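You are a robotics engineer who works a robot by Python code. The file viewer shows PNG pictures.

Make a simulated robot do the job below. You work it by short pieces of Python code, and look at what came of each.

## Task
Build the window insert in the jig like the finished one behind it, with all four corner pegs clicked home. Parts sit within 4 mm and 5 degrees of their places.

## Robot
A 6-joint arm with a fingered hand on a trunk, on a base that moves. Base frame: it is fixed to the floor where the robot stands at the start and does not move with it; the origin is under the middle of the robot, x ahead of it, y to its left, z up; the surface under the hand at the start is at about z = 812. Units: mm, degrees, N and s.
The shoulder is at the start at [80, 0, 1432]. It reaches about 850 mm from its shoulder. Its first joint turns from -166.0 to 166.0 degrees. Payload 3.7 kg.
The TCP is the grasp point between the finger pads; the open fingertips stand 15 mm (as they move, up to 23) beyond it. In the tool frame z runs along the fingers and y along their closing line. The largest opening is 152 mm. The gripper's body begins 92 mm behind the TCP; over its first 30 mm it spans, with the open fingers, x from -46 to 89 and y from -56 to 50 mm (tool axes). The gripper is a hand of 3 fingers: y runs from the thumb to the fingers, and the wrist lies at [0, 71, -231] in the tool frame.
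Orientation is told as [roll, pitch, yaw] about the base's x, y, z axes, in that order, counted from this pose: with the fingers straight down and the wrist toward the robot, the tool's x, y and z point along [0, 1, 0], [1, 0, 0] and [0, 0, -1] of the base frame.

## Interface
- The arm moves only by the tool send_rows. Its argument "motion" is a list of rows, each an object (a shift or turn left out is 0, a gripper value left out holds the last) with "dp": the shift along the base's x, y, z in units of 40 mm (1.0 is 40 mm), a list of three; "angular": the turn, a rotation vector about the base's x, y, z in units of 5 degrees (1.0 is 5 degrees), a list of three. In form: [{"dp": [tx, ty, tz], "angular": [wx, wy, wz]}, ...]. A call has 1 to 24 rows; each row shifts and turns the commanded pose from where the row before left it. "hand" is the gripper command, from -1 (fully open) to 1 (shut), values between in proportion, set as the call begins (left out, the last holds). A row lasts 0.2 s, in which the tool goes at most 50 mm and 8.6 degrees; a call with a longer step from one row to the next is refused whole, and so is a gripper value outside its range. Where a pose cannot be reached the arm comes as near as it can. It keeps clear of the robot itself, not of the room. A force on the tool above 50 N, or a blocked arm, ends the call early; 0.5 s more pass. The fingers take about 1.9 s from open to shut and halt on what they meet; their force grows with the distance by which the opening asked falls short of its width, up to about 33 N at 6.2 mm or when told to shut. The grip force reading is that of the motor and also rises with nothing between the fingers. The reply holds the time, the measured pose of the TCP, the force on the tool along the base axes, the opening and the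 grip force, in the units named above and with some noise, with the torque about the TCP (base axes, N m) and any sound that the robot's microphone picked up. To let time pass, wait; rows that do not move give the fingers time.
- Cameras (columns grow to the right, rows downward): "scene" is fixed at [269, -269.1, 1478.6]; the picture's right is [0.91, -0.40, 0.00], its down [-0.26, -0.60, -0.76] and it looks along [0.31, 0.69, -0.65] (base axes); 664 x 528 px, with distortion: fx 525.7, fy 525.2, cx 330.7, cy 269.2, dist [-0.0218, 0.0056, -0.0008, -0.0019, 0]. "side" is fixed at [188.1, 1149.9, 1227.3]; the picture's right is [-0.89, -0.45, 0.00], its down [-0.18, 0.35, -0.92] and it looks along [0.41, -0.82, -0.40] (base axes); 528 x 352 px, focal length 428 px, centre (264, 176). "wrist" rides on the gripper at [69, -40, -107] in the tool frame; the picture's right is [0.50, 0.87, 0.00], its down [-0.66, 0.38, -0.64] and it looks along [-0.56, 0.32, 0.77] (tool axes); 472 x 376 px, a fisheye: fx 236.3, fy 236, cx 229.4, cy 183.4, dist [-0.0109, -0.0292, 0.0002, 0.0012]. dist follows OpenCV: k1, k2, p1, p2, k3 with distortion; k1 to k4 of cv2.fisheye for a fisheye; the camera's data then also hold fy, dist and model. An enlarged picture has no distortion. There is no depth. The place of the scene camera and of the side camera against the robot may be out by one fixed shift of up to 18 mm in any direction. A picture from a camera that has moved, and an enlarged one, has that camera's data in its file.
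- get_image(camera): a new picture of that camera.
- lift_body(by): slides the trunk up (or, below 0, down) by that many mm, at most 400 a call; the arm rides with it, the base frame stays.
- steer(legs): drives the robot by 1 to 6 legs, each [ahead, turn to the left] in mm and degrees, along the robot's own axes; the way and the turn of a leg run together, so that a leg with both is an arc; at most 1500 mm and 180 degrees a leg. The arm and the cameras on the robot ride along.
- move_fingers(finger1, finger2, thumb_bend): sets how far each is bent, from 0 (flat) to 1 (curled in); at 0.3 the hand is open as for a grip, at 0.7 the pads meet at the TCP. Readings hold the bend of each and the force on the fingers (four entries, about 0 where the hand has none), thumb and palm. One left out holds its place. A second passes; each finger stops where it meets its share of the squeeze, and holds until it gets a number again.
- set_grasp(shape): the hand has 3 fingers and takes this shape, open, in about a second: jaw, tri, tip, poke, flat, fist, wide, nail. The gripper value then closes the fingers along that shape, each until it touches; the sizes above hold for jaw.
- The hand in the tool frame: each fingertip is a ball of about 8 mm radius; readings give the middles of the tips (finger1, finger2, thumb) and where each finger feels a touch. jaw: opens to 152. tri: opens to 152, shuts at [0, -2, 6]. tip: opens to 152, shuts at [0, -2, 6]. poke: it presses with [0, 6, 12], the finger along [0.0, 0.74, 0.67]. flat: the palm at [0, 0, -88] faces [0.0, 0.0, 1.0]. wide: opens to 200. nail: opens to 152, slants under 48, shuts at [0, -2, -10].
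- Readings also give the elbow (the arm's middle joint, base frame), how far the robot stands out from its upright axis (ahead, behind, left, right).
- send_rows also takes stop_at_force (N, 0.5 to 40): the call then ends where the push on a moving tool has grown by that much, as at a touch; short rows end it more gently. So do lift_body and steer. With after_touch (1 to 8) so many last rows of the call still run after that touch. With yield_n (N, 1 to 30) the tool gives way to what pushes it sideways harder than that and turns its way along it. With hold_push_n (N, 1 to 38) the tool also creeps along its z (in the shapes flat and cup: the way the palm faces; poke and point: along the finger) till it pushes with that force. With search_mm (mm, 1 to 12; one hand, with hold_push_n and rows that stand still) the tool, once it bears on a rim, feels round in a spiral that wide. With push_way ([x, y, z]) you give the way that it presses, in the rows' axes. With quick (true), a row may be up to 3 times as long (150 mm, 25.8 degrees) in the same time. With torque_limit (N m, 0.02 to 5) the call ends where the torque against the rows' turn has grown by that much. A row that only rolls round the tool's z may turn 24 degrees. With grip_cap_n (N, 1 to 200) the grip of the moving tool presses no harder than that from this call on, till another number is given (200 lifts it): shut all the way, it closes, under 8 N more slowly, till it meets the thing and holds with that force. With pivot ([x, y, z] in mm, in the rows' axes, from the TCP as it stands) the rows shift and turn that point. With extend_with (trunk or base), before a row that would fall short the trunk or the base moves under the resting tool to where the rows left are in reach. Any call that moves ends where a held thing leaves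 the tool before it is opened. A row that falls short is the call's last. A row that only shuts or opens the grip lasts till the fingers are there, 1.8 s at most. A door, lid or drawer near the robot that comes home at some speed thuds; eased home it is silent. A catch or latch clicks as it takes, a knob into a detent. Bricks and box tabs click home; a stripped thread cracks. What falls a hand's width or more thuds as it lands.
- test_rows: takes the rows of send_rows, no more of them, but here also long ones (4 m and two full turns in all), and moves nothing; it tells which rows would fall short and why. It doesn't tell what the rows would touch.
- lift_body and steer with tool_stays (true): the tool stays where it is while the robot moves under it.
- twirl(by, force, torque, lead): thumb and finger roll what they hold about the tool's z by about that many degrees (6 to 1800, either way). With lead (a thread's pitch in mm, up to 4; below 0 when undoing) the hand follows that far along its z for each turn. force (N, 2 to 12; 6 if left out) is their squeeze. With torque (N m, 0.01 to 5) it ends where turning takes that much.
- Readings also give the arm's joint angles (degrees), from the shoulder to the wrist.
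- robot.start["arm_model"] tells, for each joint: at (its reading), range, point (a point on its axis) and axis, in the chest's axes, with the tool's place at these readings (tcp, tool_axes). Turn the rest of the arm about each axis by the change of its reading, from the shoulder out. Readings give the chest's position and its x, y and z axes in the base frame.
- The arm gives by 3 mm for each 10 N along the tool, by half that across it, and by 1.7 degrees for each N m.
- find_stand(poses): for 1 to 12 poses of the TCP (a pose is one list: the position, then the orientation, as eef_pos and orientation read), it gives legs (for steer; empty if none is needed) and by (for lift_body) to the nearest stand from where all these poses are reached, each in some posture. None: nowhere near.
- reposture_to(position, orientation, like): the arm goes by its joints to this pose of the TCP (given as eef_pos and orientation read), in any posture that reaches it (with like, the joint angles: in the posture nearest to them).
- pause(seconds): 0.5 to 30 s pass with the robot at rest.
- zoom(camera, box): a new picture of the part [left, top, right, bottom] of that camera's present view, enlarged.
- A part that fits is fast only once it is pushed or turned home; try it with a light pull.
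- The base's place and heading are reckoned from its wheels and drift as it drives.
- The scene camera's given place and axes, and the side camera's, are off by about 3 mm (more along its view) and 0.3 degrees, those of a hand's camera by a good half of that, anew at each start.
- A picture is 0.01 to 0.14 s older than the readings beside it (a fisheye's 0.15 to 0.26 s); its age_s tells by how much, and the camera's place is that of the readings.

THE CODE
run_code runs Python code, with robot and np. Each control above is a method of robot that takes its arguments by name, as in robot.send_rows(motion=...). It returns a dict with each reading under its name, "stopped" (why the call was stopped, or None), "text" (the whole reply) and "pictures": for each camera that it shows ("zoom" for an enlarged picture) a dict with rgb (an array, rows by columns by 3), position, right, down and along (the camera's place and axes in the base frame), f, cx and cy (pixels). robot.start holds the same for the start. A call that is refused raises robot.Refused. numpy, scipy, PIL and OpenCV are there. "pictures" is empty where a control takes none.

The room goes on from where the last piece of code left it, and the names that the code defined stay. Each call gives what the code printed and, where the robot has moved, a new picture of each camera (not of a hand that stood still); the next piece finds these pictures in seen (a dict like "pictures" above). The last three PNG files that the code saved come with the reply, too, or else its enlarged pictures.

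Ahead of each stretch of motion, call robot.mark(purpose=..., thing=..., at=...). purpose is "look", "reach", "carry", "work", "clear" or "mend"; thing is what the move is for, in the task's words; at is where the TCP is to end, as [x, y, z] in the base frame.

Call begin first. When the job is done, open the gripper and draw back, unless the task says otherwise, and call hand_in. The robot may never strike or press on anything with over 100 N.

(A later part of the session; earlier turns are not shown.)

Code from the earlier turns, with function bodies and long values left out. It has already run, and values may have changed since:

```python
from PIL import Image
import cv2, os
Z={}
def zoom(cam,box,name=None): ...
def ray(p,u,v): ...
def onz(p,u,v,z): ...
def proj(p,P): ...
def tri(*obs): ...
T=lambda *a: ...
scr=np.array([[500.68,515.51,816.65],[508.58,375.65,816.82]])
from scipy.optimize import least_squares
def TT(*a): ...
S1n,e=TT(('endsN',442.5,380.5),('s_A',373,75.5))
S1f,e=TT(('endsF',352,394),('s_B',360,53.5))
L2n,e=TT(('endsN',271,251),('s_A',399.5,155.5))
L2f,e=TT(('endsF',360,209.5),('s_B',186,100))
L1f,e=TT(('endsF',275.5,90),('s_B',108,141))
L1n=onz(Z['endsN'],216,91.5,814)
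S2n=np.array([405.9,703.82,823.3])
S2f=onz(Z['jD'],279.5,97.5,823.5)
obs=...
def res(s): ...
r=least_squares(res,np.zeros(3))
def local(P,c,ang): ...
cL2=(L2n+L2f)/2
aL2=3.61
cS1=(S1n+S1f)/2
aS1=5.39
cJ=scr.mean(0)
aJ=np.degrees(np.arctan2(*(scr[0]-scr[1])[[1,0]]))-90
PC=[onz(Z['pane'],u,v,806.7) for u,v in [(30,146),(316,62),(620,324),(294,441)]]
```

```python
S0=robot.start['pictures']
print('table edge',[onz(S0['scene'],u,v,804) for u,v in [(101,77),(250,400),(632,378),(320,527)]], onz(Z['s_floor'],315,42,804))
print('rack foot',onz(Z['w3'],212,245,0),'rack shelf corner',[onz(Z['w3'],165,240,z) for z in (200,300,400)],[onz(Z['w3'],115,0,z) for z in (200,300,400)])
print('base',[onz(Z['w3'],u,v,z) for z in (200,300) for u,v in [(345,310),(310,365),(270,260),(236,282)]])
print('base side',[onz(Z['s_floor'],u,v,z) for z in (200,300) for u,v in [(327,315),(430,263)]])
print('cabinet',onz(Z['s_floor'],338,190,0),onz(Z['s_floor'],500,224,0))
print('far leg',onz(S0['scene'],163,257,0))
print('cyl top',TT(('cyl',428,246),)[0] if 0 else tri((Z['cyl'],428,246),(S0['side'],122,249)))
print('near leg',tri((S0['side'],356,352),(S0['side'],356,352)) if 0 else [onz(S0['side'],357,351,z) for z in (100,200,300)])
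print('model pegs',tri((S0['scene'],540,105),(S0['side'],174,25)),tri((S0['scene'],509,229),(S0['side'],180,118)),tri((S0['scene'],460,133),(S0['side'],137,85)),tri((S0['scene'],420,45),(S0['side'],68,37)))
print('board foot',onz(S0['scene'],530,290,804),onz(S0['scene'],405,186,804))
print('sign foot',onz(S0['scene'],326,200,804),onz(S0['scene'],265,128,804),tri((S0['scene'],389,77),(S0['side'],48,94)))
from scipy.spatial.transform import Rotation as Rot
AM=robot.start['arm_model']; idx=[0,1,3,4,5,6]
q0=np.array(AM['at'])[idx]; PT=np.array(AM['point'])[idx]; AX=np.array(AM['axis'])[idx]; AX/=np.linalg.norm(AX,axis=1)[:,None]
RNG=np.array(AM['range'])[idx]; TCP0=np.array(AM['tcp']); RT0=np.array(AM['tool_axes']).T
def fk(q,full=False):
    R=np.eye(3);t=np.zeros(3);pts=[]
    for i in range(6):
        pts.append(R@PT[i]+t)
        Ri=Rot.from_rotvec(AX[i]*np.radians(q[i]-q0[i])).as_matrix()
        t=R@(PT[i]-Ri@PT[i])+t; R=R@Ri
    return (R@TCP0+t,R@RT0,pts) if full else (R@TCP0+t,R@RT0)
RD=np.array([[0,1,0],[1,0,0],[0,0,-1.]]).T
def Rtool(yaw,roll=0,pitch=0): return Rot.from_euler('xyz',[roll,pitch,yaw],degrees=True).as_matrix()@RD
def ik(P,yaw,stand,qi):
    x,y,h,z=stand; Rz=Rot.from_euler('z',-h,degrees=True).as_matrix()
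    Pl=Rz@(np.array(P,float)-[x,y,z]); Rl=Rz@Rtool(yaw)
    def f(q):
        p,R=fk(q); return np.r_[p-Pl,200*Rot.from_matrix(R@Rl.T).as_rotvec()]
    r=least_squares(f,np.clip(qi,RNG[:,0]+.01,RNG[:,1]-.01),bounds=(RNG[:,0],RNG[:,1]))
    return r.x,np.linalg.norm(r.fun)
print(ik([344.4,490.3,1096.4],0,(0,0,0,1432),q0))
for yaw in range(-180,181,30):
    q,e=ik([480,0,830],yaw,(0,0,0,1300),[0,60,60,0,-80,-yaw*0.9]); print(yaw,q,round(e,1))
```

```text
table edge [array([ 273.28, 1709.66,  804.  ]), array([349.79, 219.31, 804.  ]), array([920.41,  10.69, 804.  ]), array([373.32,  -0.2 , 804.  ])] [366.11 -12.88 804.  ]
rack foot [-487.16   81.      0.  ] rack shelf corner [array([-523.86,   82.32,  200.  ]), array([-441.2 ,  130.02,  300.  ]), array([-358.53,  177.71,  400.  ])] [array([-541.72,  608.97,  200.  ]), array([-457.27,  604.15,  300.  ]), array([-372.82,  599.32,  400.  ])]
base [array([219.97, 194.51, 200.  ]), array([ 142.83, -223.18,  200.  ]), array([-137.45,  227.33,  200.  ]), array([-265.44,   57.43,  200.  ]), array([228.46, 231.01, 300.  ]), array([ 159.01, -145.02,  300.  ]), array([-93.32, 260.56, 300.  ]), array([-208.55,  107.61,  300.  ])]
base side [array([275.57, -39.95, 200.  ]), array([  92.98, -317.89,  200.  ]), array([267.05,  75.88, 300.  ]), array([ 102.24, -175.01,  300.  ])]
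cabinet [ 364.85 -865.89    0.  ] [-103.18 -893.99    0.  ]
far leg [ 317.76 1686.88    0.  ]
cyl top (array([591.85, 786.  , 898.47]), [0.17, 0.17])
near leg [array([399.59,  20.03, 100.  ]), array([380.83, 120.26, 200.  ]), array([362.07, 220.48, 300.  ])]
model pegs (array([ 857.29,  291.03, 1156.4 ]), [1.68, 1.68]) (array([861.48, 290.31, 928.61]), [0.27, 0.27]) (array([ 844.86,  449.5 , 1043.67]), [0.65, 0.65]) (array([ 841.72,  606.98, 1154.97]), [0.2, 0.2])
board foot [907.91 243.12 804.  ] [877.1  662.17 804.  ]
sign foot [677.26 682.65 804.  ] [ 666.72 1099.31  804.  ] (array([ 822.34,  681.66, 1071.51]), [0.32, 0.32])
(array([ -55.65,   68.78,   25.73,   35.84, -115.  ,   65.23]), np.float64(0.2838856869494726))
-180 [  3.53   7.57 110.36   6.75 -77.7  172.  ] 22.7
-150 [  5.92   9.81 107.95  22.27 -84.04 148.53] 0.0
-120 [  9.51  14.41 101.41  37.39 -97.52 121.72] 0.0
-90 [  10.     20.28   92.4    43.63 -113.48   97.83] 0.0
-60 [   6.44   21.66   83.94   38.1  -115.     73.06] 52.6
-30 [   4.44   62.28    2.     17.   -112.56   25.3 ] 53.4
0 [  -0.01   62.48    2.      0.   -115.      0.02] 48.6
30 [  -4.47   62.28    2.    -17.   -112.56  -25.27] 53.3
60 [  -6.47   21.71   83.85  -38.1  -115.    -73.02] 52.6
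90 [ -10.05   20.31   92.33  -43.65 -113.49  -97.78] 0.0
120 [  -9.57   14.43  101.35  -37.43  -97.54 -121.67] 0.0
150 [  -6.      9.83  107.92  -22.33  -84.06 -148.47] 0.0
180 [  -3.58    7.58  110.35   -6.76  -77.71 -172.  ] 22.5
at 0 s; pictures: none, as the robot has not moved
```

```python
SH=np.array([80,-0.3,0.1]); W0=PT[4]; Wt=RT0.T@(W0-TCP0)
def planar(P): # (rho,z) about shoulder at start azimuth
    d=P-SH; return np.array([np.hypot(d[0],d[1]),d[2]])
e0=planar(PT[2]); w0=planar(W0); La=np.linalg.norm(e0); Lb=np.linalg.norm(w0-e0)
a0=np.arctan2(e0[1],e0[0]); b0=np.arctan2(*(w0-e0)[::-1]); az0=np.arctan2(W0[1]-SH[1],W0[0]-SH[0])
def rod(a,th):
    K=np.array([[0,-a[2],a[1]],[a[2],0,-a[0]],[-a[1],a[0],0]]); return np.eye(3)+np.sin(th)*K+(1-np.cos(th))*K@K
def aik(P,R,stand):
    x,y,h,z=stand; Rz=rod([0,0,1],-np.radians(h))
    Pl=Rz@(np.array(P,float)-[x,y,z]); Rl=Rz@R
    W=Pl+Rl@Wt; d=W-SH; az=np.arctan2(d[1],d[0]); w=planar(W); L=np.linalg.norm(w)
    c=(L*L-La*La-Lb*Lb)/(2*La*Lb)
    if abs(c)>1: return None,L
    g=np.arccos(c); a=np.arctan2(w[1],w[0])-np.arctan2(Lb*np.sin(g),La+Lb*np.cos(g))
    q=np.zeros(6); q[0]=q0[0]-np.degrees(az-az0); q[1]=q0[1]+np.degrees(a-a0); q[2]=q0[2]+np.degrees(g-(b0-a0))
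    q[0]=(q[0]+180)%360-180
    R3=rod(AX[0],np.radians(q[0]-q0[0]))@rod(AX[1],np.radians(q[1]-q0[1]))@rod(AX[2],np.radians(q[2]-q0[2]))
    M=R3.T@Rl@RT0.T
    v=M@AX[5]; b=np.arccos(np.clip(v@AX[3],-1,1)); bb0=np.arccos(AX[5]@AX[3])
    q[4]=q0[4]-np.degrees(b-bb0)
    R5=rod(AX[4],np.radians(q[4]-q0[4])); u=R5@AX[5]
    t4=np.arctan2(AX[3]@np.cross(u,v),u@v-(u@AX[3])*(v@AX[3])); q[3]=(q0[3]+np.degrees(t4)+180)%360-180
    R6=(rod(AX[3],t4)@R5).T@M; t6=np.arctan2(AX[5]@[R6[2,1]-R6[1,2],R6[0,2]-R6[2,0],R6[1,0]-R6[0,1]]/2,(np.trace(R6)-1)/2)
    q[5]=(q0[5]+np.degrees(t6)+180)%360-180
    return q,L
def margin(P,yaw,stand):
    q,L=aik(P,Rtool(yaw),stand)
    if q is None: return (607-L)/3-5
    return min(np.min(q-RNG[:,0]),np.min(RNG[:,1]-q),(607-L)/3)
print(aik([480,0,830],Rtool(120),(0,0,0,1300)))
rails=[((554,225,826),92),((620,460,838),183),((548,157,826),93.6),((394,448,838),3),((535,83,826),95),((506,306,838),93),((510,728,826),93),((488,622,838),93)]
best=[]
for sx in range(160,321,20):
  for sy in range(260,481,20):
    for sz in range(1300,1481,20):
        st=(sx-80,sy,0,sz)
        m=[min(margin(np.array(P)+[0,0,dz],y,st) for dz in (0,45)) for P,y in rails]
        best.append((min(m),sx,sy,sz,np.round(m)))
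best.sort(key=lambda t:-t[0])
for b in best[:15]: print(b)
```

```text
(array([  -9.57,   14.42,  101.37,  -37.43,  -97.54, -121.67]), np.float64(440.6193794745943))
(np.float64(-10.722213000604217), 320, 380, 1480, array([ 39.,  11.,  35., -10.,  28.,  27., -11.,  -8.]))
(np.float64(-11.804094729810814), 320, 400, 1480, array([ 38.,   6.,  33., -12.,  25.,  31.,  -6.,  -9.]))
(np.float64(-11.949620286739531), 320, 480, 1480, array([ 30.,   3.,  22., -12.,  11.,  41.,  -4.,  -6.]))
(np.float64(-12.753601435140382), 320, 420, 1480, array([ 36.,  -0.,  30., -13.,  22.,  35.,   0.,  -9.]))
(np.float64(-12.808895935026879), 300, 380, 1480, array([ 36.,   9.,  32., -12.,  25.,  26., -13.,  -7.]))
(np.float64(-12.86010464690439), 320, 360, 1460, array([ 33.,  15.,  42., -13.,  36.,  20., -11., -12.]))
(np.float64(-12.874092321600457), 320, 460, 1480, array([ 32.,  -3.,  25., -13.,  15.,  39.,  -3.,  -7.]))
(np.float64(-13.146891609837155), 320, 440, 1480, array([ 34.,  -7.,  28., -13.,  18.,  38.,  -2.,  -8.]))
(np.float64(-13.45570464922659), 300, 400, 1480, array([ 35.,   4.,  30., -13.,  22.,  30.,  -8.,  -7.]))
(np.float64(-13.48090716640462), 300, 480, 1480, array([ 27.,   2.,  19., -13.,   8.,  42.,  -2.,  -5.]))
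(np.float64(-14.220921371640117), 300, 420, 1480, array([ 33.,  -1.,  27., -14.,  19.,  33.,   1.,  -7.]))
(np.float64(-14.26078478280283), 300, 460, 1480, array([ 29.,  -3.,  22., -14.,  12.,  39.,  -1.,  -6.]))
(np.float64(-14.47601442999391), 320, 380, 1460, array([ 36.,  10.,  40., -14.,  33.,  24.,  -6., -12.]))
(np.float64(-14.51139693471896), 300, 440, 1480, array([ 31.,  -7.,  25., -15.,  16.,  37.,   1.,  -6.]))
(np.float64(-14.713609291185236), 280, 480, 1480, array([ 24.,   2.,  16., -15.,   6.,  41.,   0.,  -3.]))
at 0 s; pictures: none, as the robot has not moved
```

```python
for sz in (1100,1200,1300,1380,1432,1480):
    print('shoulder z',sz)
    for rho in range(150,701,50):
        s=''
        for rel in range(0,181,5):
            m=margin([80+rho,0,835],rel,(0,0,0,sz)); s+='#' if m>4 else ('+' if m>0 else '.')
        print('%4d'%rho,s)
print(robot.find_stand(poses=[[394,448,838,0,0,3],[548,157,826,0,0,93.6]])['text'])
print(robot.find_stand(poses=[[394,448,838,0,0,183],[548,157,826,0,0,-86.4]])['text'])
```

```text
shoulder z 1100
 150 .....................................
 200 .....................................
 250 .....................................
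 300 .....................................
 350 .....................................
 400 .....................................
 450 ...............................+++...
 500 ........................+++######+...
 550 ....................++###########+...
 600 ..................++##############+..
 650 ...........................++#####+..
 700 .....................................
shoulder z 1200
 150 .....................................
 200 .....................................
 250 .....................................
 300 ............................+++##+...
 350 ..........................+++####+...
 400 ........................++#######+...
 450 ......................+###########+..
 500 ...................++#############+..
 550 ............++++##################+..
 600 .....................++###########+..
 650 ..............................+++++..
 700 .....................................
shoulder z 1300
 150 .......................+++++++++.....
 200 ......................+###########+..
 250 .....................++############..
 300 .....................+############+..
 350 ....................+#############+..
 400 ..................++##############+..
 450 ................++################+..
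 500 .......+++++++####################+..
 550 ..................++###############..
 600 ..........................+++######..
 650 .....................................
 700 .....................................
shoulder z 1380
 150 ..................++################.
 200 ..................+################+.
 250 .................+#################..
 300 ................++#################..
 350 ...............++##################..
 400 .............++####################..
 450 ...++++++##########################..
 500 ................++#################..
 550 ........................+++########..
 600 .....................................
 650 .....................................
 700 .....................................
shoulder z 1432
 150 ...............+####################.
 200 ..............++###################+.
 250 ..............+####################+.
 300 .............+#####################+.
 350 ..........+++######################..
 400 ++++++#############################..
 450 ..............++###################+.
 500 ......................+++##########+.
 550 .................................+++.
 600 .....................................
 650 .....................................
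 700 .....................................
shoulder z 1480
 150 ..........++########################.
 200 .........+++########################.
 250 ........+++########################+.
 300 .....++++##########################+.
 350 ###################################+.
 400 ............+++####################+.
 450 ....................+++############+.
 500 ..............................++++++.
 550 .....................................
 600 .....................................
 650 .....................................
 700 .....................................
legs: [[0.0, 51.3], [480.2, 0.0], [0.0, -51.3]]
by: 0.0
legs: [[0.0, 45.0], [106.1, 0.0], [0.0, -45.0]]
by: -100.0
at 0 s; pictures: scene, wrist, side
```

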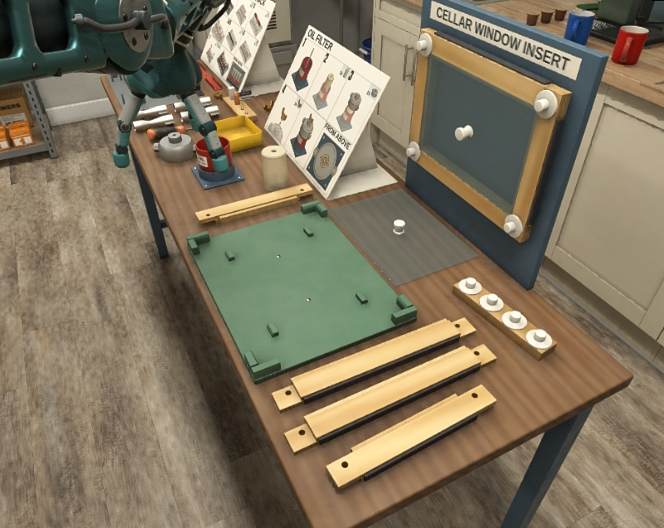

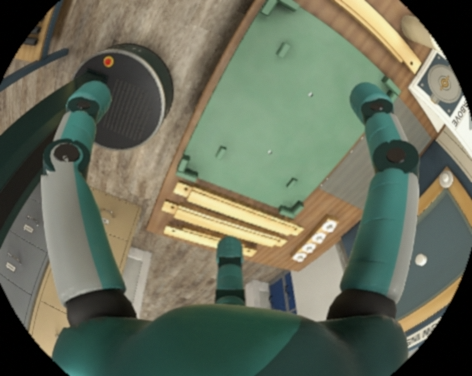

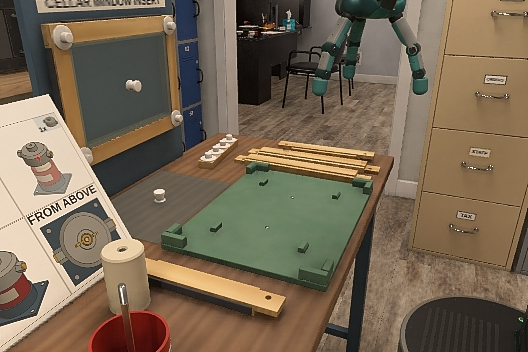

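```python
last=robot.start
def keep(r):
    global last
    last=r; return r
def show(r=None):
    r=r or last
    print({k:r[k] for k in ('clock','eef_pos','orientation','ft_force','ft_torque','opening','gripper_force','finger forces','fingertips','joint angles','chest position','robot x, y, heading','stopped') if k in r})
    extra=[l for l in r['text'].split('\n') if not any(l.startswith(k) for k in ('clock','eef_pos','orientation','ft_','opening','gripper_force','shape','bend','finger','joint','elbow','trunk travel','robot x','stands out','chest'))]
    if extra: print(extra)
def cur():
    return np.array(last['eef_pos'],float),np.array(last['orientation'],float)
def stand():
    x,y,h=last['robot x, y, heading']; return (x,y,h,last['chest position'][2])
def path(wps,step=32,astep=6.5,blend=20,start=None,nmin=2):
    """wps: list of (P,[roll,pitch,yaw]) with yaw unwrapped; gives smooth poses"""
    P0,O0=cur() if start is None else start
    O0=np.array(O0,float); y1=wps[0][1] if np.isscalar(wps[0][1]) else wps[0][1][2]
    if start is None:
        az=np.degrees(np.arctan2(P0[1]-shoulder()[1],P0[0]-shoulder()[0])); j6=last['joint angles'][6]
        O0[2]+=360*np.round((az-j6-O0[2])/360)
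    K=[np.r_[P0,O0]]+[np.r_[p,([0,0,o] if np.isscalar(o) else o)] for p,o in wps]
    K=np.array(K,float)
    cost=lambda d: np.maximum(np.linalg.norm(d[...,:3],axis=-1)/step,np.linalg.norm(d[...,3:],axis=-1)/astep)
    pts=[K[0]]
    for i in range(1,len(K)-1):
        a,b,c=K[i-1],K[i],K[i+1]
        ta=min(.45,blend/max(1e-6,np.linalg.norm((b-a)[:3]))); tc=min(.45,blend/max(1e-6,np.linalg.norm((c-b)[:3])))
        for t in np.linspace(0,1,12): pts.append((1-t)**2*(b+(a-b)*ta)+2*t*(1-t)*b+t*t*(b+(c-b)*tc))
    pts.append(K[-1]); pts=np.array(pts)
    s=np.r_[0,np.cumsum(cost(np.diff(pts,axis=0))+1e-9)]
    n=max(nmin,int(np.ceil(s[-1]+1.2)))
    w=np.ones(n)
    if n>=4: w[[0,-1]]=.45; w[[1,-2]]=.9
    u=np.r_[0,np.cumsum(w)]/w.sum()*s[-1]
    return np.stack([np.interp(u,s,pts[:,j]) for j in range(6)],1)
def shoulder():
    x,y,h,z=stand(); return np.array([x+80*np.cos(np.radians(h)),y+80*np.sin(np.radians(h)),z])
def rows_of(ps):
    out=[]
    for a,b in zip(ps[:-1],ps[1:]):
        dr=(Rot.from_euler('xyz',b[3:],degrees=True)*Rot.from_euler('xyz',a[3:],degrees=True).inv()).as_rotvec(degrees=True)
        out.append({'dp':[float(x) for x in (b[:3]-a[:3])/40],'angular':[float(x) for x in dr/5]})
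    return out
def margins(ps,st=None):
    st=st or stand(); out=[]
    for p in ps:
        q,L=aik(p[:3],Rtool(p[5],p[3],p[4]),st)
        out.append(-99 if q is None else min(np.min(q-RNG[:,0]),np.min(RNG[:,1]-q)))
    return np.round(out)
SHIFT=np.array([-10,9.5,-3.5])
ps=path([((554,207,1000),-87.7)])
print(len(ps),margins(ps)); print(robot.test_rows(motion=rows_of(ps))['text'])
for sz in (1400,1380,1360,1340):
    print(sz,[ (aik([554,207,z],Rtool(-87.7),(0,0,0,sz))[0]) for z in (825,900)])
```

```text
16 [-2. -3. -5. -5. -4. -3. -2. -0.  2.  4.  6.  9. 12. 15. 18. 20.]
would fall short: row 1, 2, 3, 4, 5, 6 (row 1: joint 5 at its end (1 is at the shoulder); short by 8.0 mm and 2.0 degrees; another posture of the arm reaches the last pose; with extend_with the robot looks for a place from which the rows are in reach)
fingertips at the last pose, as now bent (base frame): [[628.0, 169.0, 994.0], [482.0, 163.0, 994.0], [550.0, 291.0, 994.0]]
1400 [array([-15.98,  44.14,  25.48,  43.19, -65.84,  86.61]), array([-15.98,  36.79,  57.1 ,  38.87, -84.28, 103.04])]
1380 [array([-15.98,  39.98,  38.76,  40.87, -72.62,  93.13]), array([-15.98,  36.67,  61.68,  38.68, -87.75, 105.83])]
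1360 [array([-15.98,  38.13,  46.89,  39.78, -77.41,  97.34]), array([-15.98,  36.88,  65.62,  38.65, -91.  , 108.43])]
1340 [array([-15.98,  37.16,  53.15,  39.15, -81.49, 100.76]), array([-15.98,  37.37,  69.06,  38.76, -94.07, 110.89])]
at 0 s; pictures: scene, wrist, side
```

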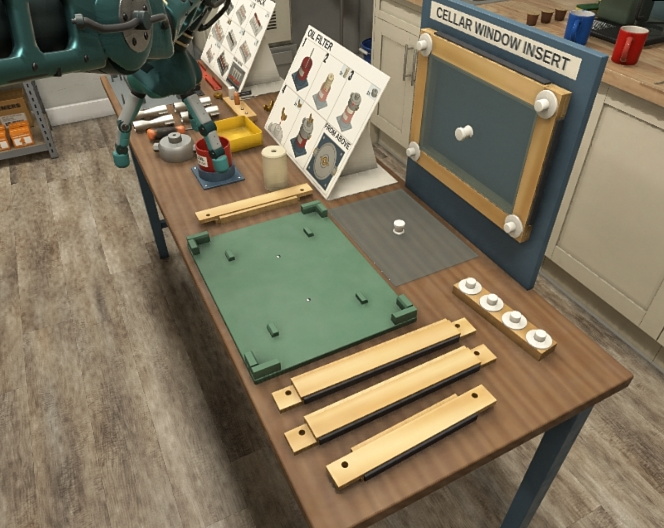

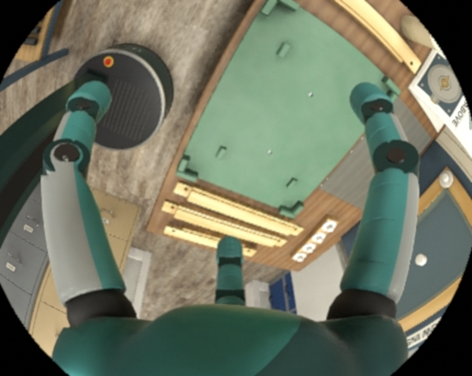

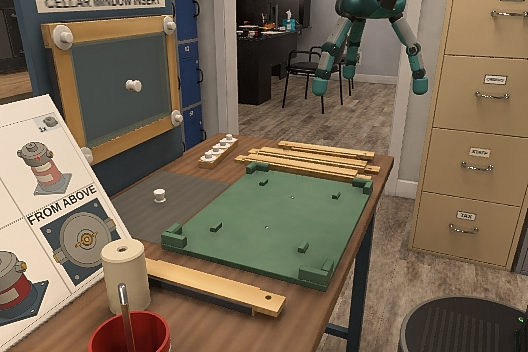

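```python
ps=path([((425,420,1045),-32),((554,207,960),-87.7)],blend=40)
print(len(ps),margins(ps)); t=robot.test_rows(motion=rows_of(ps))['text']; print(t)
if 'would fall short' not in t:
    robot.mark(purpose='reach',thing='first long rail',at=[554,207,828])
    keep(robot.send_rows(motion=rows_of(ps),hand=-0.03)); show()
```

```text
16 [-2. -2. -1. -0.  2.  4.  6.  7.  9. 10. 13. 15. 18. 21. 24. 26.]
every row is in reach
fingertips at the last pose, as now bent (base frame): [[628.0, 169.0, 954.0], [482.0, 163.0, 954.0], [550.0, 291.0, 954.0]]
{'clock': 3.5, 'eef_pos': [553.6, 208.3, 959.0], 'orientation': [-0.3, 0.3, -87.9], 'ft_force': [0.0, 0.4, 0.3], 'ft_torque': [-0.03, -0.01, 0.03], 'opening': 77.3, 'gripper_force': 0.0, 'finger forces': [0.1, 0.0, 0.0, 0.0, 0.0, 0.1], 'fingertips': [[40.6, 22.8, 6.2], [-40.8, 22.6, 5.4], [0.5, -48.0, 6.9]], 'joint angles': [-16.0, 36.7, 0.0, 63.2, 38.9, -88.9, 107.0], 'chest position': [-0.6, -0.7, 1432.2], 'robot x, y, heading': [-0.3, 2.1, 0.2], 'stopped': None}
at 4 s; pictures: scene, wrist, side
```

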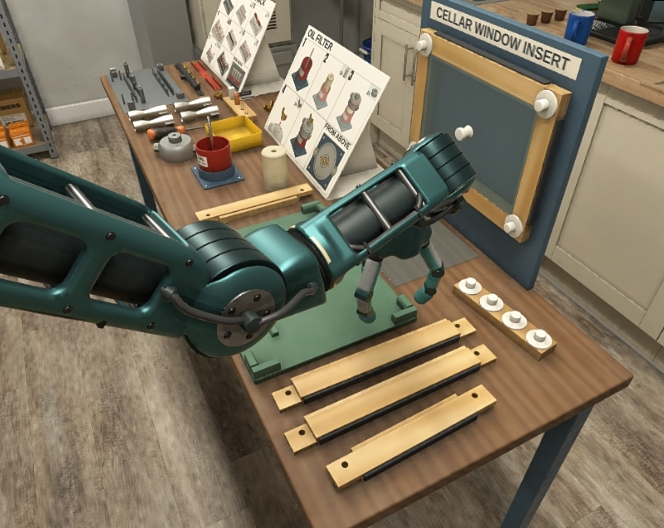

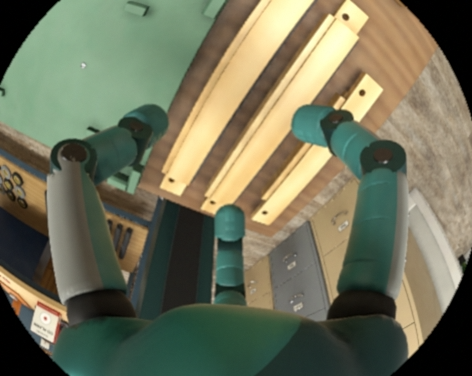

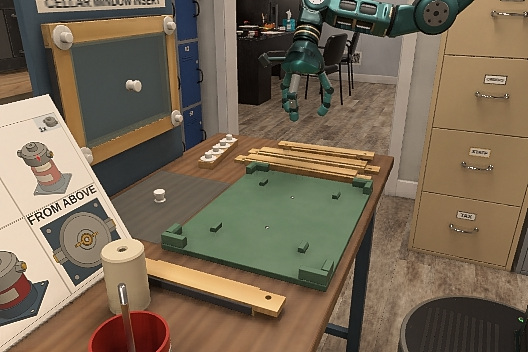

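```python
def zat(cam,P,half=20,base=None):
    p=base or seen[cam]; u,v=proj(p,P)[0]; H,W=p['rgb'].shape[:2]
    if not(2<u<W-2 and 2<v<H-2): return None
    l=int(np.clip(round(u-half),0,W-2*half)); t=int(np.clip(round(v-half),0,H-2*half))
    return zoom(cam,[l,t,l+2*half,t+2*half])
def blob(z,P,rad=4.3,kind='dark',search=3.0):
    """centre of the dark hole (or bright thing) nearest to the projection of P"""
    im=z['rgb'].astype(np.float32); g=cv2.GaussianBlur(im[...,0] if kind=='dark' else im[...,2],(0,0),1.5)
    u,v=proj(z,P)[0]; rp=rad*z['f']/((np.array(P)-z['position'])@z['along'])
    yy,xx=np.mgrid[:g.shape[0],:g.shape[1]]; m=np.hypot(xx-u,yy-v)<rp*search
    if m.sum()<20: return None
    if kind!='dark': g=-g
    best=None
    lo=np.percentile(g[m],1); hi=np.percentile(g[m],60)
    b=(g<(lo+hi)/2+(0.08*(hi-lo) if kind=='dark' else 0)).astype(np.uint8)
    cs,_=cv2.findContours(b,cv2.RETR_EXTERNAL,cv2.CHAIN_APPROX_NONE)
    cs2,_=cv2.findContours(b,cv2.RETR_LIST,cv2.CHAIN_APPROX_NONE)
    for c in cs2:
        A=cv2.contourArea(c)
        if len(c)<12 or A<0.15*np.pi*rp*rp or A>3*np.pi*rp*rp: continue
        e=cv2.fitEllipse(cv2.convexHull(c) if len(cv2.convexHull(c))>8 else c); d=np.hypot(e[0][0]-u,e[0][1]-v)
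        if d<rp*search and (best is None or d<best[0]): best=(d,e)
    return None if best is None else best[1]
def montage(tiles,name,size=300,cols=4):
    tiles=[cv2.resize(t,(size,size),interpolation=cv2.INTER_AREA) for t in tiles]
    while len(tiles)%cols: tiles.append(np.zeros_like(tiles[0]))
    Image.fromarray(np.vstack([np.hstack(tiles[i:i+cols]) for i in range(0,len(tiles),cols)])).save(name)
def detect(cam,feats,half=18,name='det.png',base=None,search=3.0):
    out={};tiles=[]
    for k,(P,kind,rad) in feats.items():
        z=zat(cam,P,half,base)
        if z is None: continue
        e=blob(z,P,rad,kind,search); im=z['rgb'].copy(); u,v=proj(z,P)[0]
        cv2.drawMarker(im,(int(u),int(v)),(0,0,255),cv2.MARKER_CROSS,20,1)
        if e is not None:
            cv2.ellipse(im,e,(255,0,0),1); out[k]=({a:b for a,b in z.items() if a!='rgb'},e[0][0],e[0][1])
        cv2.putText(im,k,(8,34),0,1.1,(255,0,255),2); tiles.append(im)
    if tiles: montage(tiles,name)
    return out
FC={'L1n':L1n,'L1f':L1f,'L2n':L2n,'L2f':L2f,'S1n':S1n,'S1f':S1f,'S2n':S2n,'S2f':S2f,'sc1':scr[0],'sc2':scr[1]}
kind=lambda k:('bright',4) if k.startswith('sc') else ('dark',4.3)
D1=detect('wrist',{k:(P+SHIFT,)+kind(k) for k,P in FC.items()},half=14)
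for k,(z,u,v) in D1.items(): print(k,onz(z,u,v,FC[k][2]+SHIFT[2])-FC[k])
```

```text
L1n [-7.53  7.7  -3.5 ]
L2n [-8.08  7.63 -3.5 ]
L2f [-8.31  6.73 -3.5 ]
S1n [-8.03  7.26 -3.5 ]
S1f [-8.51  6.93 -3.5 ]
sc1 [-4.35  7.7  -3.5 ]
sc2 [-5.    7.49 -3.5 ]
at 4 s; pictures: det.png
```

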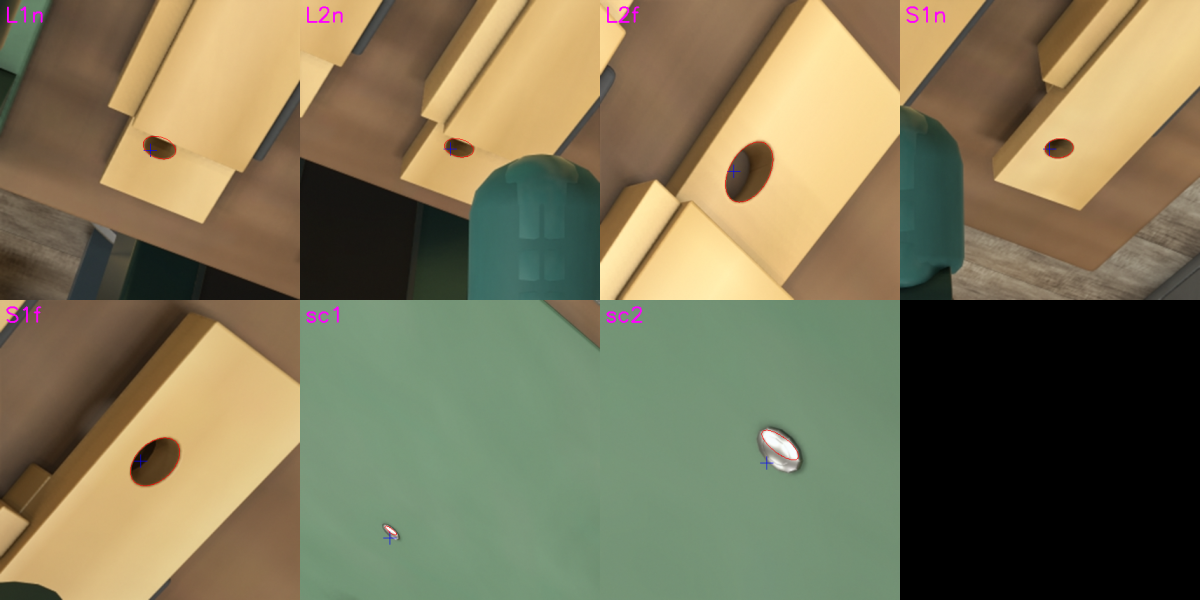

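```python
SHIFT=np.array([-8,7.3,-3.5])
def tipsW(r=None):
    r=r or last; o=r['orientation']; R=Rtool(o[2],o[0],o[1]); return np.array(r['eef_pos'])+np.array(r['fingertips'])@R.T
tp=tipsW(); print(tp)
def overlay(z,pts,rad=8,col=(255,0,0),im=None):
    im=z['rgb'].copy() if im is None else im
    for P in np.atleast_2d(pts):
        u,v=proj(z,P)[0]; rp=rad*z['f']/((P-z['position'])@z['along'])
        cv2.circle(im,(int(round(u*16)),int(round(v*16))),int(rp*16),col,1,cv2.LINE_AA,4); cv2.drawMarker(im,(int(round(u)),int(round(v))),col,cv2.MARKER_CROSS,6,1)
    return im
a=zat('scene',tp.mean(0)-SHIFT,50); Image.fromarray(overlay(a,tp-SHIFT)).save('a.png')
b=zat('side',tp.mean(0)-SHIFT,32); Image.fromarray(overlay(b,tp-SHIFT)).resize((704,704)).save('b.png')
c=zoom('wrist',[100,40,360,300]); Image.fromarray(overlay(c,tp)).resize((944,944)).save('c.png')
```

```text
[[594.97 187.04 952.47]
 [513.63 184.25 953.7 ]
 [552.3  256.32 952.35]]
at 4 s; pictures: a.png, b.png, c.png
```

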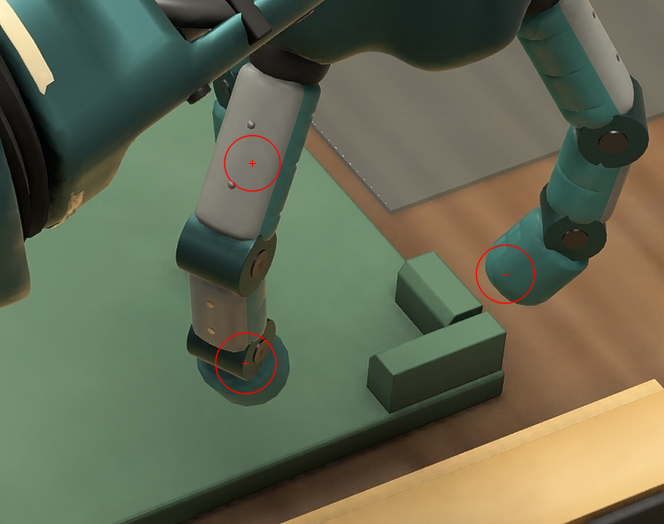

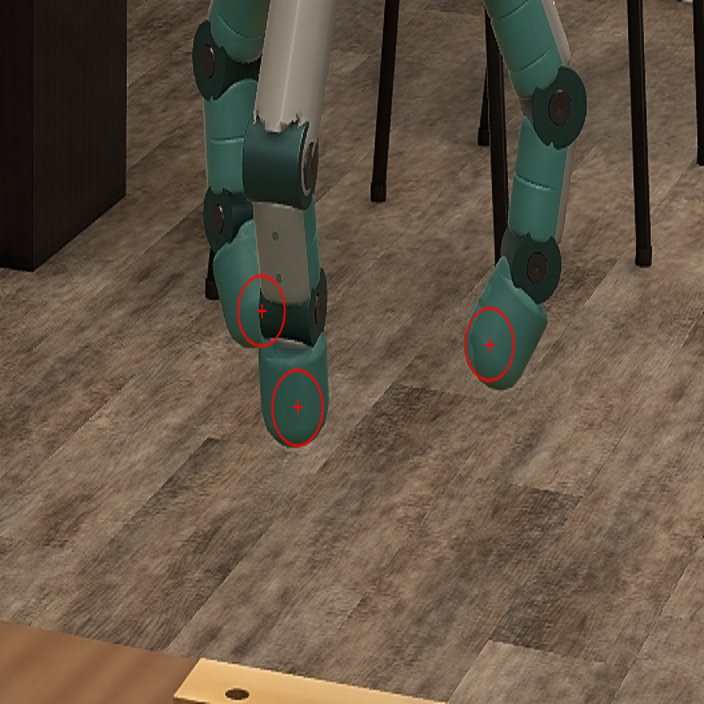

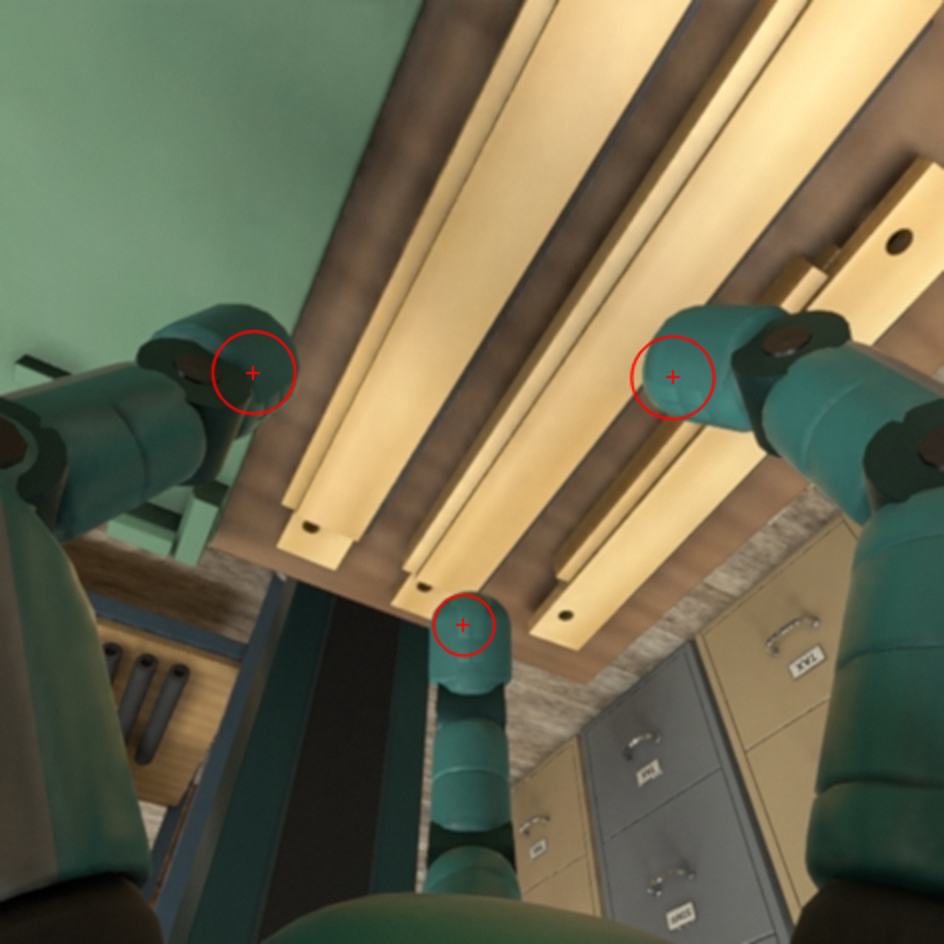

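```python
SHIFT=np.array([-8.7,8.3,-3.6])
def go(wps,hand=None,check=True,step=32,astep=6.5,blend=20,start=None,nmin=2,tail=0,**kw):
    ps=path(wps,step=step,astep=astep,blend=blend,start=start,nmin=nmin)
    rows=rows_of(ps)+[{'dp':[0,0,0]}]*tail
    assert len(rows)<=24,len(rows)
    if check:
        t=robot.test_rows(motion=rows)['text']
        if 'would fall short' in t: print(margins(ps)); raise RuntimeError(t)
    if hand is not None: kw['hand']=hand
    return keep(robot.send_rows(motion=rows,**kw))
keep(robot.lift_body(by=-60)); show()
go([((554.9,201.3,848),-87.7)],step=20); show()
```

```text
{'clock': 4.8, 'eef_pos': [554.1, 207.9, 901.3], 'orientation': [-0.2, 0.2, -87.8], 'ft_force': [-0.1, 1.2, -1.0], 'ft_torque': [0.01, -0.02, -0.02], 'opening': 77.3, 'gripper_force': 0.0, 'finger forces': [0.0, 0.0, 0.0, 0.0, 0.0, 0.1], 'fingertips': [[40.6, 22.8, 6.2], [-40.8, 22.6, 5.4], [0.5, -48.0, 6.9]], 'joint angles': [-16.0, 36.8, 0.0, 63.3, 38.9, -89.0, 107.0], 'chest position': [-0.5, 0.7, 1372.1], 'robot x, y, heading': [-0.3, 2.1, 0.2], 'stopped': None}
{'clock': 6.0, 'eef_pos': [556.0, 203.6, 844.7], 'orientation': [0.3, 0.1, -87.8], 'ft_force': [-0.4, -1.4, -0.9], 'ft_torque': [-0.04, 0.0, -0.01], 'opening': 77.3, 'gripper_force': 0.0, 'finger forces': [0.0, 0.0, 0.0, 0.0, 0.1, 0.1], 'fingertips': [[40.6, 22.8, 6.2], [-40.8, 22.6, 5.4], [0.5, -48.0, 6.9]], 'joint angles': [-15.5, 37.4, 0.0, 50.2, 39.4, -79.5, 98.5], 'chest position': [-0.4, 0.7, 1372.2], 'robot x, y, heading': [-0.3, 2.1, 0.2], 'stopped': None}
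at 6 s; pictures: scene, wrist, side
```

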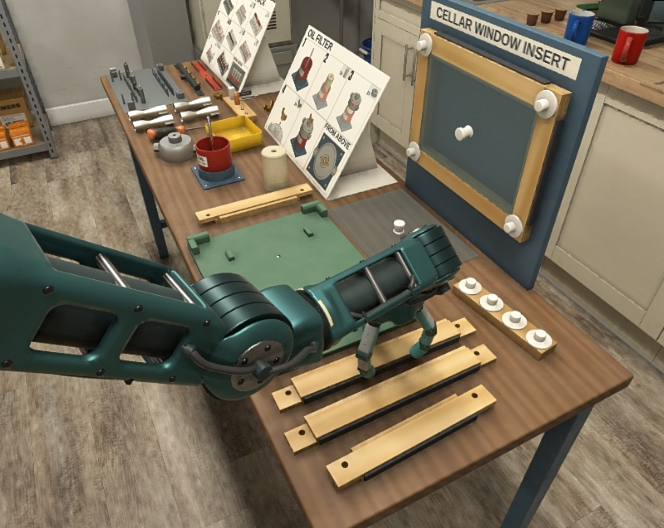

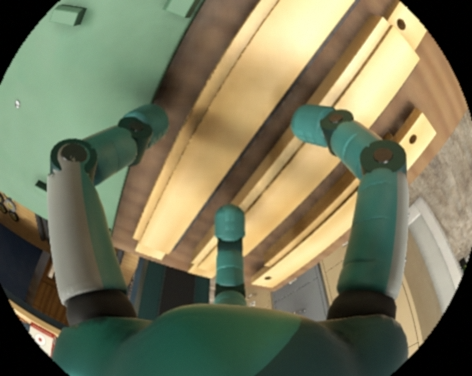

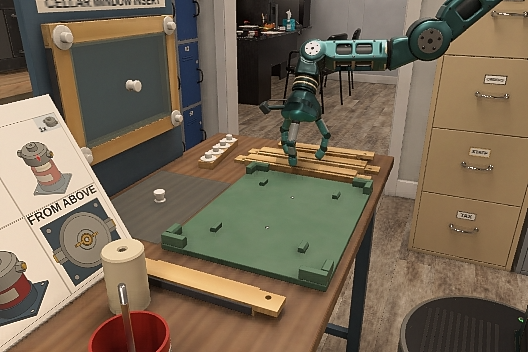

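```python
for i in range(3):
    r=robot.get_image(camera='wrist'); print({k:v for k,v in r.items() if k not in('pictures',)} if i==0 else (r.get('eef_pos'),r.get('orientation')), r['pictures']['wrist']['position'])
def rail_lines(c,ang,long=True):
    a=np.radians(ang); ex=np.array([np.cos(a),np.sin(a),0]); ey=np.array([-np.sin(a),np.cos(a),0]); ez=np.array([0,0,1.])
    hl=147 if long else 136; ll=147 if long else 92
    return [[c+ex*t+ey*y+ez*z for t in np.linspace(-h,h,30)] for y,z,h in [(11.3,20,hl),(-22.7,20,hl),(19.3,16.5,ll)]]
def drawlines(z,lines,im=None,col=(0,0,255)):
    im=z['rgb'].copy() if im is None else im
    for L in lines:
        L=np.array(L); ok=(L-z['position'])@z['along']>10
        if ok.sum()>1: cv2.polylines(im,[np.round(proj(z,L[ok])*16).astype(np.int32)],False,col,1,cv2.LINE_AA,4)
    return im
cL1=(L1n+L1f)/2+SHIFT; cL1[2]=800.1; c2=cL2+SHIFT; c2[2]=800.1
c=zoom('wrist',[110,30,370,290]); im=drawlines(c,rail_lines(cL1,2.26)+rail_lines(c2,3.61)); im=overlay(c,tipsW(),im=im)
Image.fromarray(im).resize((944,944),Image.BICUBIC).save('c.png')
a=zat('scene',tipsW()[:2].mean(0)-SHIFT,50); Image.fromarray(overlay(a,tipsW()-SHIFT)).save('a.png')
```

```text
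{'stopped': None, 'text': 'taken', 'taken': ''} [622.4 245.3 952. ]
(None, None) [622.4 245.3 952. ]
(None, None) [622.4 245.3 952. ]
at 6 s; pictures: c.png, a.png
```

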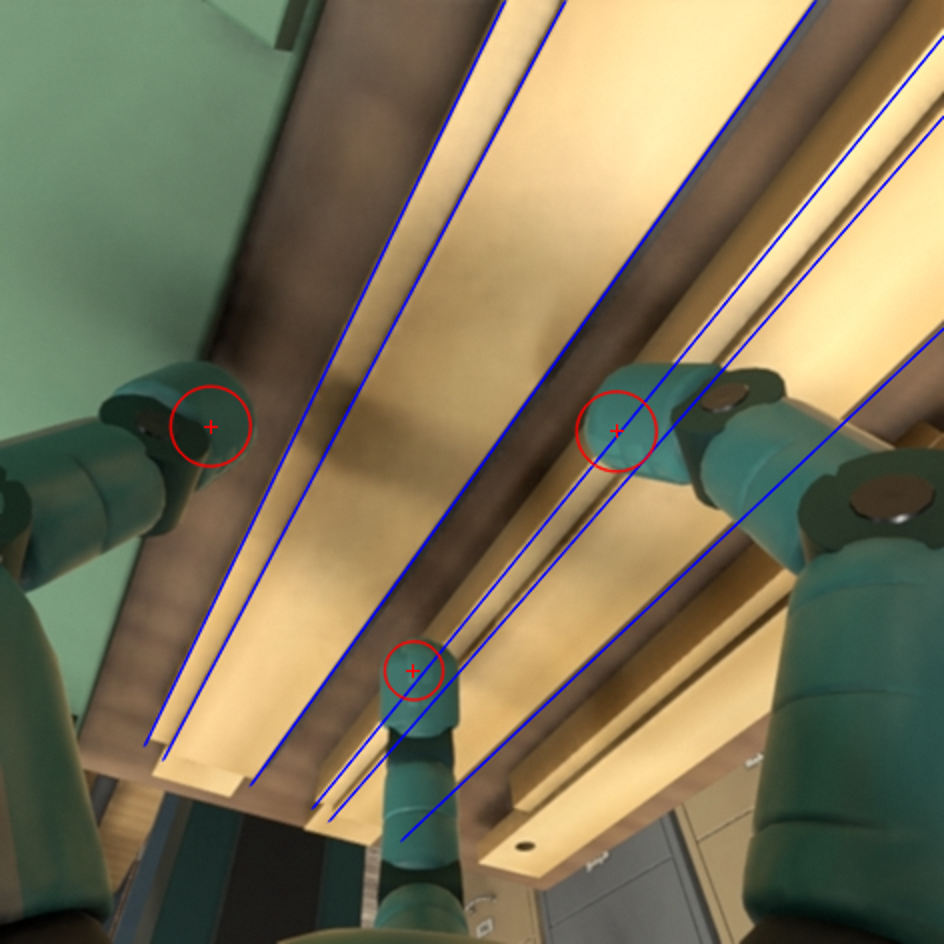

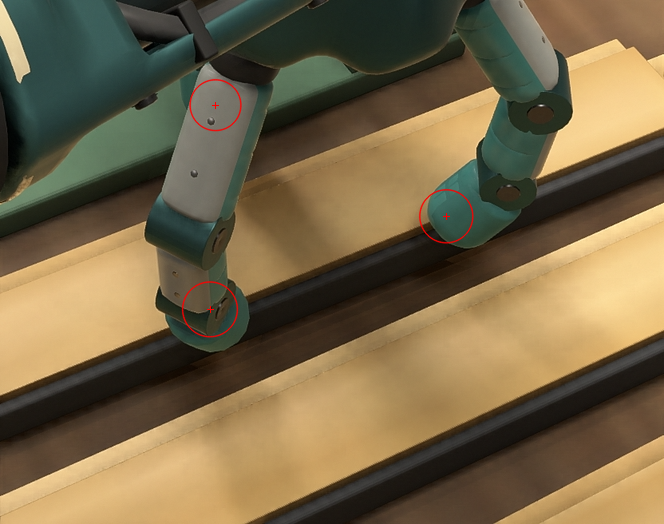

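```python
go([((555,201.4,836),-87.7),((555,201.4,817.8),-87.7)],step=6,blend=3,stop_at_force=5); show(); print(tipsW())
```

```text
{'clock': 7.8, 'eef_pos': [553.2, 200.2, 818.9], 'orientation': [0.1, -0.5, -87.7], 'ft_force': [-0.5, 0.3, 0.4], 'ft_torque': [-0.05, -0.02, 0.01], 'opening': 77.3, 'gripper_force': 0.0, 'finger forces': [0.7, 0.0, 0.1, 0.0, 0.1, 0.0], 'fingertips': [[40.6, 22.8, 6.2], [-40.8, 22.6, 5.4], [0.5, -48.0, 6.9]], 'joint angles': [-15.4, 38.5, 0.0, 42.5, 40.0, -74.6, 94.2], 'chest position': [-0.5, 0.8, 1372.2], 'robot x, y, heading': [-0.3, 2.1, 0.2], 'stopped': None}
['touch: [[44.2, 32.4, 3.1], -, -]']
[[594.7  179.   812.97]
 [513.35 175.93 813.63]
 [551.79 248.12 811.58]]
at 8 s; pictures: scene, wrist, side
```

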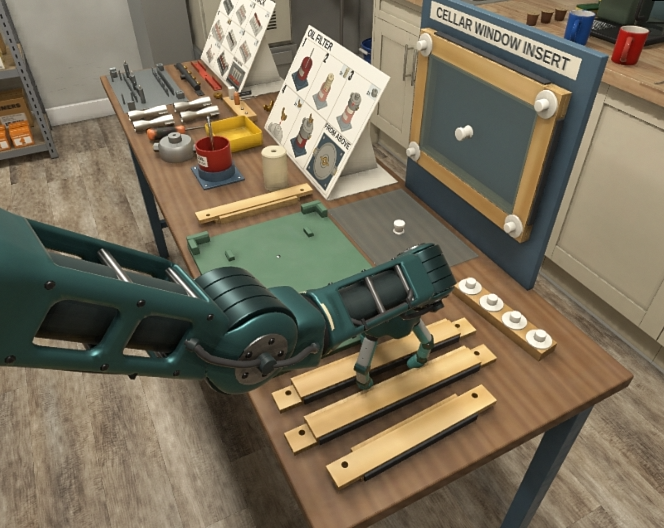

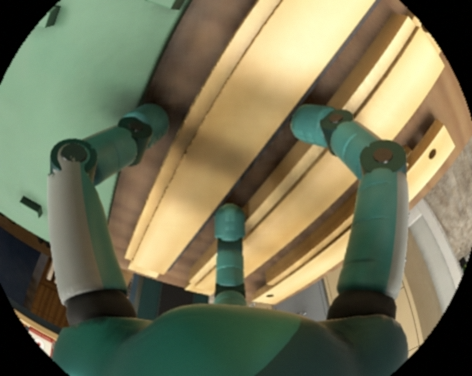

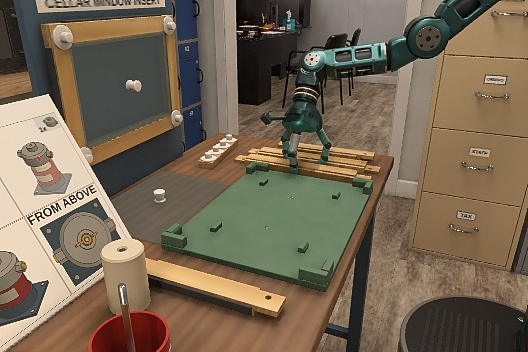

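```python
keep(robot.send_rows(motion=[{'dp':[0,0,0]}],hand=1,grip_cap_n=18)); show(); print(tipsW())
```

```text
{'clock': 9.1, 'eef_pos': [553.1, 200.1, 818.7], 'orientation': [0.1, -0.5, -87.7], 'ft_force': [-0.2, 0.8, -0.5], 'ft_torque': [-0.02, 0.0, 0.03], 'opening': 62.1, 'gripper_force': 10.2, 'finger forces': [0.1, 1.9, 0.1, 0.1, 1.7, 0.0], 'fingertips': [[34.3, 20.6, 6.1], [-29.3, 17.0, 7.1], [0.4, -42.3, 5.0]], 'joint angles': [-15.4, 38.5, 0.0, 42.4, 40.0, -74.6, 94.2], 'chest position': [-0.4, 0.8, 1372.2], 'robot x, y, heading': [-0.3, 2.1, 0.2], 'stopped': None}
['mean force: [-0.29, 0.02, 0.16]', 'touch: [-, [-28.9, 11.2, 5.7], [-0.8, -35.5, 5.7]]']
[[588.21 180.84 812.84]
 [524.52 181.88 811.7 ]
 [551.81 242.34 813.33]]
at 9 s; pictures: scene, wrist, side
```

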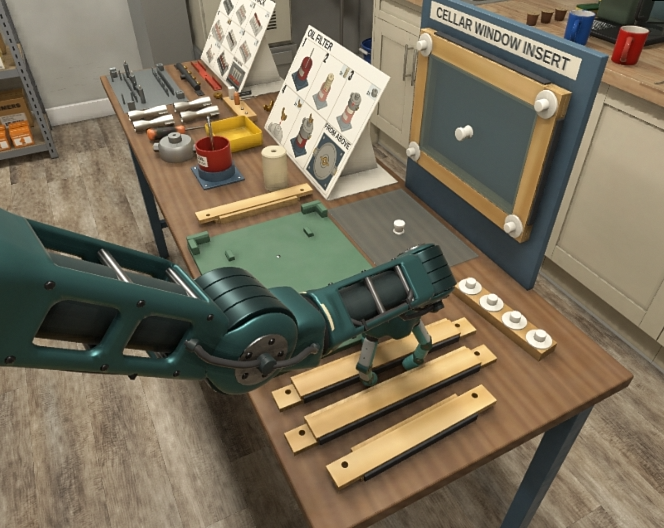

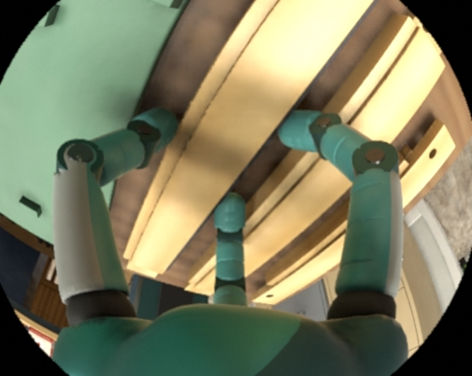

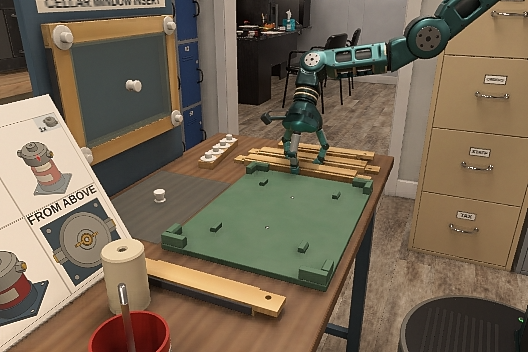

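```python
keep(robot.pause(seconds=0.6)); show(); print(last['bend'])
c=zoom('wrist',[110,30,370,290]); im=drawlines(c,rail_lines(cL1,2.26)+rail_lines(c2,3.61)); im=overlay(c,tipsW(),im=im)
Image.fromarray(im).resize((944,944),Image.BICUBIC).save('c.png')
```

```text
{'clock': 9.7, 'eef_pos': [553.2, 200.2, 818.8], 'orientation': [0.1, -0.5, -87.7], 'ft_force': [0.6, -0.6, -0.2], 'ft_torque': [0.01, 0.03, 0.07], 'opening': 58.1, 'gripper_force': 18.1, 'finger forces': [9.2, 13.3, 0.0, 0.1, 22.5, 0.0], 'fingertips': [[22.3, 13.5, 2.4], [-21.1, 12.5, 3.1], [0.4, -44.2, 6.2]], 'joint angles': [-15.4, 38.5, 0.0, 42.4, 40.0, -74.6, 94.2], 'chest position': [-0.4, 0.7, 1372.2], 'robot x, y, heading': [-0.3, 2.1, 0.2], 'stopped': None}
['mean force: [-0.05, -0.23, -0.06]', 'touch: [[22.1, 7.0, 4.3], [-20.9, 6.6, 5.9], [-0.3, -39.3, 5.2]]']
[0.62, 0.62, 0.51]
at 10 s; pictures: scene, wrist, side, c.png
```

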